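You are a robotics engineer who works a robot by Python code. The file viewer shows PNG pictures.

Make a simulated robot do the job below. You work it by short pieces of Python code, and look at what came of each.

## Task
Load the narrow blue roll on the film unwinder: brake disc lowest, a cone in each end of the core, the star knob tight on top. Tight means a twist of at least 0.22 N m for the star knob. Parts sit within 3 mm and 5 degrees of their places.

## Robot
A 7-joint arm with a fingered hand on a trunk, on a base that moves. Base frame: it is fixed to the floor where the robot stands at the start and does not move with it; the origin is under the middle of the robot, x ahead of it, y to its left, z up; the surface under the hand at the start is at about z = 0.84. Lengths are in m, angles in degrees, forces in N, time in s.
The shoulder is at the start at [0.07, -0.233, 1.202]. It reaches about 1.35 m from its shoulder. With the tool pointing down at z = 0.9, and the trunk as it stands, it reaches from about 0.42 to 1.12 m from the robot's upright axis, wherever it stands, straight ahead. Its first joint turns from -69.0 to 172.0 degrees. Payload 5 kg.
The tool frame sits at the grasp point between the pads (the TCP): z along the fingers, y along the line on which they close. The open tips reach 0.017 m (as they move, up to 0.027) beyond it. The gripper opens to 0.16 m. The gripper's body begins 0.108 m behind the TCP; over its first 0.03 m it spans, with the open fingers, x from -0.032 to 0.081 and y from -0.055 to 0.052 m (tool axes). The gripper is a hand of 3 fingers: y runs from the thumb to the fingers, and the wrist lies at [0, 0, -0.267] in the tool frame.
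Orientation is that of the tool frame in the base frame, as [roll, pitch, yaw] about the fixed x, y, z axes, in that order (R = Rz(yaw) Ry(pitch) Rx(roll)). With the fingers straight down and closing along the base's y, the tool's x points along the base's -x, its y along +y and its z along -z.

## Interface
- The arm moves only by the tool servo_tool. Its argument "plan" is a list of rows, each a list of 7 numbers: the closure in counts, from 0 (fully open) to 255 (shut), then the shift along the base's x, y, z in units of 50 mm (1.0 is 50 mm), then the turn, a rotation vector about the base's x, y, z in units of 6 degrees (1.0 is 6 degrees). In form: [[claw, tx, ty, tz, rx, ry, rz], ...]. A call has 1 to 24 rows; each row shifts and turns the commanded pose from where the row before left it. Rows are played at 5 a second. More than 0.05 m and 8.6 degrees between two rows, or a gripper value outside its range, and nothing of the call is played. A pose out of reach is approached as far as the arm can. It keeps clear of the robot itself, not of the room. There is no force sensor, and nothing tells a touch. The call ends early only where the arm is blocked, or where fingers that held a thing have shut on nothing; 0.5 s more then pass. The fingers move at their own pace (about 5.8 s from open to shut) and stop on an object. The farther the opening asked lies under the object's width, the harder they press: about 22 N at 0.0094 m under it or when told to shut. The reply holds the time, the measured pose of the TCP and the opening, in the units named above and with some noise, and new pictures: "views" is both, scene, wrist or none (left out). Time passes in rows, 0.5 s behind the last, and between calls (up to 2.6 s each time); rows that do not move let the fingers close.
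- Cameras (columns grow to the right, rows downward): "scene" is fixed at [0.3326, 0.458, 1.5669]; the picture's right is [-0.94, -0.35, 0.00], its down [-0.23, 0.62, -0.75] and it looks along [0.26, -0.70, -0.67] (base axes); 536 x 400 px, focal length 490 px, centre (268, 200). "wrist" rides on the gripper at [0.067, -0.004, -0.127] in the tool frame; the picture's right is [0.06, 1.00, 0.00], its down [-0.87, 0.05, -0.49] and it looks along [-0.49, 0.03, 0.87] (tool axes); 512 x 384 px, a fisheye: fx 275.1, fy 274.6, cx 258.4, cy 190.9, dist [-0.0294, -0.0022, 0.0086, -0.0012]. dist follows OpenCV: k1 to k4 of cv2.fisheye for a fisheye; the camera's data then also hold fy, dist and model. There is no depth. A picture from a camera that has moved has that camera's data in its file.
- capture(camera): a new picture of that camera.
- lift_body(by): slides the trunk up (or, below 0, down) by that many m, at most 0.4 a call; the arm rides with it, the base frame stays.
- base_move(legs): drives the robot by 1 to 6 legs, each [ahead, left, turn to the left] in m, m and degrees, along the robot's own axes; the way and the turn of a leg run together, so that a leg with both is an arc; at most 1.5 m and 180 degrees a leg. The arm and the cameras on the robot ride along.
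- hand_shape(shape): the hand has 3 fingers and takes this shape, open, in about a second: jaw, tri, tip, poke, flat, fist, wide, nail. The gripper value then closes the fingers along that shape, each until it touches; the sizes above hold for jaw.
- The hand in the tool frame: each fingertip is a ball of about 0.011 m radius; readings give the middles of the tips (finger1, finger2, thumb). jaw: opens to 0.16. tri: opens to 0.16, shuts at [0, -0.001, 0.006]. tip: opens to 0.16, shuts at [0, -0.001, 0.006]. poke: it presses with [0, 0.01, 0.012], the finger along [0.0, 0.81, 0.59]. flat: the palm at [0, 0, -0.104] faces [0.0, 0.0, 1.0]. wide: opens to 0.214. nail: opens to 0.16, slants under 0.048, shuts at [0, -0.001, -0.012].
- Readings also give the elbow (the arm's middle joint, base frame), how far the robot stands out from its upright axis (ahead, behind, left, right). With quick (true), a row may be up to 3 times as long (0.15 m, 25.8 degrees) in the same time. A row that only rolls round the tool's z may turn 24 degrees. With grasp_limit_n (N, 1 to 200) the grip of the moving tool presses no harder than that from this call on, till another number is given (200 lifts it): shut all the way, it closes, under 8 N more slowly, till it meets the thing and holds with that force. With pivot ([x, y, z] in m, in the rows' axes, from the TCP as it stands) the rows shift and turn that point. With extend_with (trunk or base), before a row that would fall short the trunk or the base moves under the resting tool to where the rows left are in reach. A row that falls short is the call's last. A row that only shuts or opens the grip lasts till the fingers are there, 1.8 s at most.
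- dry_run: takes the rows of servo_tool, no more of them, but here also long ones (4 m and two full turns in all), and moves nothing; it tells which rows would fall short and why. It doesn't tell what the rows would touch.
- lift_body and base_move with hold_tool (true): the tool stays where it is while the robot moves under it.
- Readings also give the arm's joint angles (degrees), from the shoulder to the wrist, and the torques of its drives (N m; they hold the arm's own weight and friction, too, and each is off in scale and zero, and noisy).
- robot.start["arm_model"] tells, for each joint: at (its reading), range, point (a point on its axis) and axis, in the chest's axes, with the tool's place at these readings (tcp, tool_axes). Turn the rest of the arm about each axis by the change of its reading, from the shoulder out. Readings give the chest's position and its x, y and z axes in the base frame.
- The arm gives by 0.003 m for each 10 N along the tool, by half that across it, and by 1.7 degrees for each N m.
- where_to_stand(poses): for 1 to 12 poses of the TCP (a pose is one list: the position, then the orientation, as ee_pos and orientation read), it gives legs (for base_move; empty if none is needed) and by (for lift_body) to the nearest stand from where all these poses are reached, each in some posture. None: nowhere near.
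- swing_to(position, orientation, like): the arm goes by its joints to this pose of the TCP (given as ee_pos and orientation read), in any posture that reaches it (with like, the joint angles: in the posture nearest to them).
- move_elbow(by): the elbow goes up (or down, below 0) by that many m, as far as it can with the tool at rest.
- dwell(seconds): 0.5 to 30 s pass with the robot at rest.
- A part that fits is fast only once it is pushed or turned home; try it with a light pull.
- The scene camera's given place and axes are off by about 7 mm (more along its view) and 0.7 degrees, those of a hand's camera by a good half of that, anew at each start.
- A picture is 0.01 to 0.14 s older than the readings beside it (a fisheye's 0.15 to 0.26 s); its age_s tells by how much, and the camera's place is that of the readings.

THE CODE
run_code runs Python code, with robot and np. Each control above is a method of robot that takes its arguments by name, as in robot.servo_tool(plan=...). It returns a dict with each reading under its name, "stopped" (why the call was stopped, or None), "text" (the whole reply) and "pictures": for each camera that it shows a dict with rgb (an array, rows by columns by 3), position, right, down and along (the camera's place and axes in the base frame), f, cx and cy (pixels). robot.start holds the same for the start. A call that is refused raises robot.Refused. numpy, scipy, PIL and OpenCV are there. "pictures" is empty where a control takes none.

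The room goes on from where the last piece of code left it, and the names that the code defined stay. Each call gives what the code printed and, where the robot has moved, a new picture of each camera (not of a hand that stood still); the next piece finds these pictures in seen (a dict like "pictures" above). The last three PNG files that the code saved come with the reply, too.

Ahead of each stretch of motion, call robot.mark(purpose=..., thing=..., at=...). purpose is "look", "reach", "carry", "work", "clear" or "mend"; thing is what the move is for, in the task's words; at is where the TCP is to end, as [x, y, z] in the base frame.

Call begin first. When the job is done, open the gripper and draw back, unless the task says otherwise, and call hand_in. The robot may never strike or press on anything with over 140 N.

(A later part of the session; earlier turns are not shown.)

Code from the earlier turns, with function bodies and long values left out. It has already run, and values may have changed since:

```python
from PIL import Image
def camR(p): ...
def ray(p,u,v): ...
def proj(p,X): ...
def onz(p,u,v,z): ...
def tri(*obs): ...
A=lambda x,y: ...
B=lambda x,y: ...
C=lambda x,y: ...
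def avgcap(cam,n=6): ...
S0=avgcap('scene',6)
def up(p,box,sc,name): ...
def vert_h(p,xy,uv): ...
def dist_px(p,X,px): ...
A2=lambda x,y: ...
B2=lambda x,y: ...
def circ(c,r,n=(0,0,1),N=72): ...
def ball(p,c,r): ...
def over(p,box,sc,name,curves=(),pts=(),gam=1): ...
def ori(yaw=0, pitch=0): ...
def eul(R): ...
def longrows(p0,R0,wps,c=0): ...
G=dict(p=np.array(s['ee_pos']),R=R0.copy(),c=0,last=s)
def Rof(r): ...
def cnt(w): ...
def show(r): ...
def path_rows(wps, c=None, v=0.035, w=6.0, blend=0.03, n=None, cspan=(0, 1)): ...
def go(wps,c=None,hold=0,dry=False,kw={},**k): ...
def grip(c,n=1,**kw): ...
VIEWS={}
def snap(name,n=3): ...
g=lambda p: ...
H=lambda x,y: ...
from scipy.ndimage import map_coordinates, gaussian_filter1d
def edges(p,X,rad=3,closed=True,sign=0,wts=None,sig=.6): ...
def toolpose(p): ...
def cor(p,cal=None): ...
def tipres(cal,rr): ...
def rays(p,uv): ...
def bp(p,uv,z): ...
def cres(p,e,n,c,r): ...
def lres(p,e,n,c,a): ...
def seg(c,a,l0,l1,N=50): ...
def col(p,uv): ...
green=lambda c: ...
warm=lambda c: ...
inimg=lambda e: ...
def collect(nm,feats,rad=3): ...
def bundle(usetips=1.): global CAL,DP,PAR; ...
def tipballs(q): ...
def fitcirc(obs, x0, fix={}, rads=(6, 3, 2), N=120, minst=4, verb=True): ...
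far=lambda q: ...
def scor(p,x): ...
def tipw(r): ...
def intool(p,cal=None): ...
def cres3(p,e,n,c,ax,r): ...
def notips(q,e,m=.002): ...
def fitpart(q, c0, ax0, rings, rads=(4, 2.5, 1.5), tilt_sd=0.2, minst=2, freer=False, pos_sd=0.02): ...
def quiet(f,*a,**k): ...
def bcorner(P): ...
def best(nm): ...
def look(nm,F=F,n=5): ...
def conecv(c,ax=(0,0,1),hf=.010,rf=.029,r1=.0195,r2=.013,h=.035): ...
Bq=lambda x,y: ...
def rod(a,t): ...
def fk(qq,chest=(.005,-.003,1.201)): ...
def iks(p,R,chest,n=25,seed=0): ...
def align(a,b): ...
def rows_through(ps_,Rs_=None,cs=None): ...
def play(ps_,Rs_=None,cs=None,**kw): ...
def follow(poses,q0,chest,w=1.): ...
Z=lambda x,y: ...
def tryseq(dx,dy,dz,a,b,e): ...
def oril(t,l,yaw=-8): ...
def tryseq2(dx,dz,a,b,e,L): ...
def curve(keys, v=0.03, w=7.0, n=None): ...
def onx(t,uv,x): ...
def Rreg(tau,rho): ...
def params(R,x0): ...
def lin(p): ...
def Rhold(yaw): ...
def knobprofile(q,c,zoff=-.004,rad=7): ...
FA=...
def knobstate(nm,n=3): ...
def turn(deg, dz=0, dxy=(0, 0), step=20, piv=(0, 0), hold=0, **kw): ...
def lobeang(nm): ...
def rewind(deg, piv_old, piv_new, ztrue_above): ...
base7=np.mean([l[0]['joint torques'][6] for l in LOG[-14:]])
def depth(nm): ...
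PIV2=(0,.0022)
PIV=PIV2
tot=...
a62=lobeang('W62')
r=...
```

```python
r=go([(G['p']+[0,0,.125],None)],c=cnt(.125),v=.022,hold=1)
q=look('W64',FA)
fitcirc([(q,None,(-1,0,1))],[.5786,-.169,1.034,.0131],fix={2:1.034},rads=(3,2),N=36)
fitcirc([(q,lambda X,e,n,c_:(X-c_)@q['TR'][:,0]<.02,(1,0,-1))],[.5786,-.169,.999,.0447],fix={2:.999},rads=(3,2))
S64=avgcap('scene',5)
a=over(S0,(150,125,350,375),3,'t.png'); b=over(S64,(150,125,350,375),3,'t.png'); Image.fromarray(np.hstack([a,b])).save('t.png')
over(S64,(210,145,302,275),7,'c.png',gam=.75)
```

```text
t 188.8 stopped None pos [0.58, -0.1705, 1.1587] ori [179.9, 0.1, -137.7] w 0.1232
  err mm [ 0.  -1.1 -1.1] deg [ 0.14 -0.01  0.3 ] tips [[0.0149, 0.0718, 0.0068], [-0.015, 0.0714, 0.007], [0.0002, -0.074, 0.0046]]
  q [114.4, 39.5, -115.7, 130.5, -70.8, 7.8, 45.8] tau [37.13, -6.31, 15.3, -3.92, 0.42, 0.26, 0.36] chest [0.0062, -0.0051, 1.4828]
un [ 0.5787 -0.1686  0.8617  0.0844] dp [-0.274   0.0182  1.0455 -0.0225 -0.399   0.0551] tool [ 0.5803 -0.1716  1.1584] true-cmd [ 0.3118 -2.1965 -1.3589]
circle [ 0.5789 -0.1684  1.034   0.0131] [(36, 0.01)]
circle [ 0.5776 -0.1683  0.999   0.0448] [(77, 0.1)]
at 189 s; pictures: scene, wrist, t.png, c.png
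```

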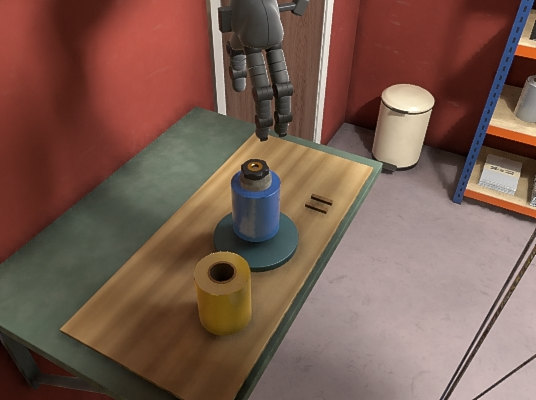

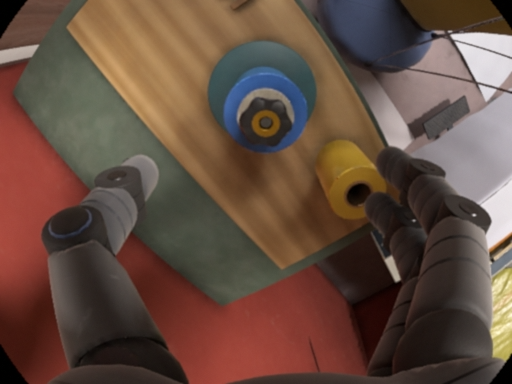

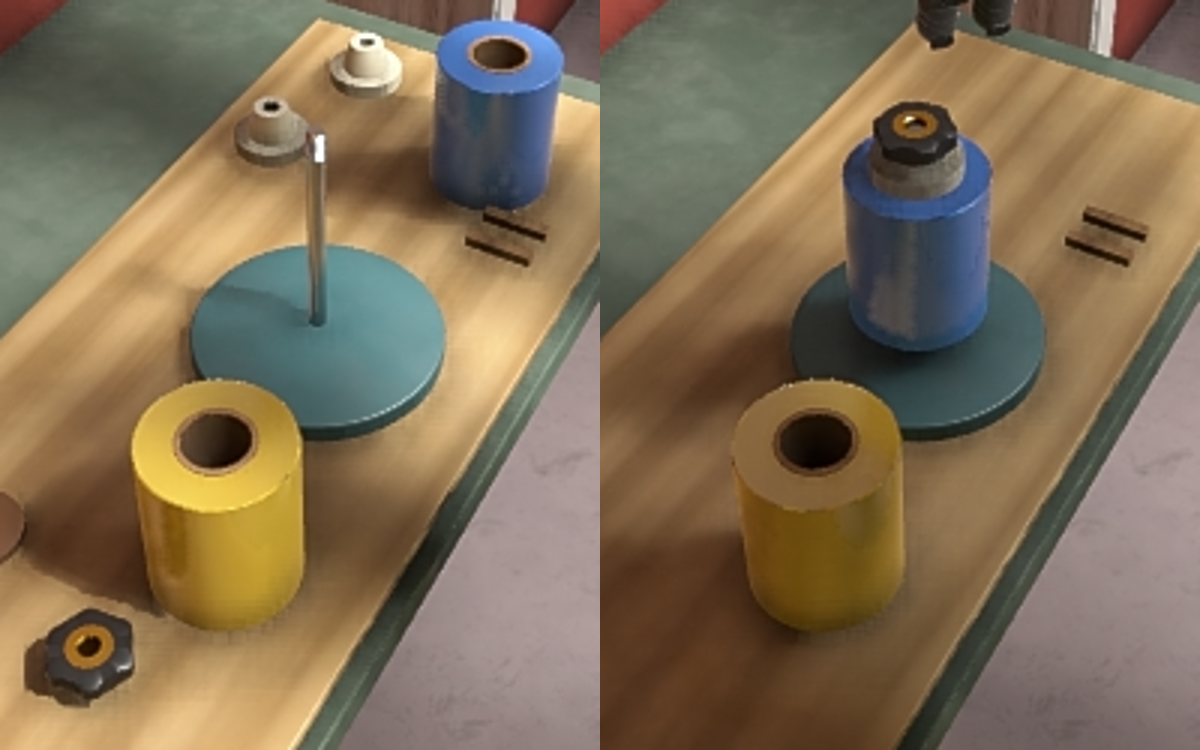

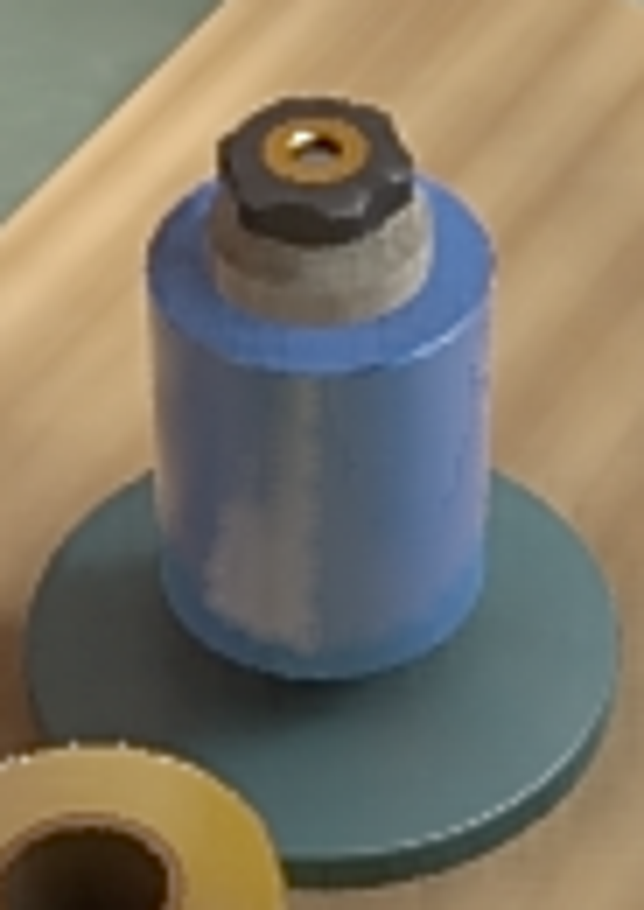

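Request:
hand_in()

```text
Handed in.
```

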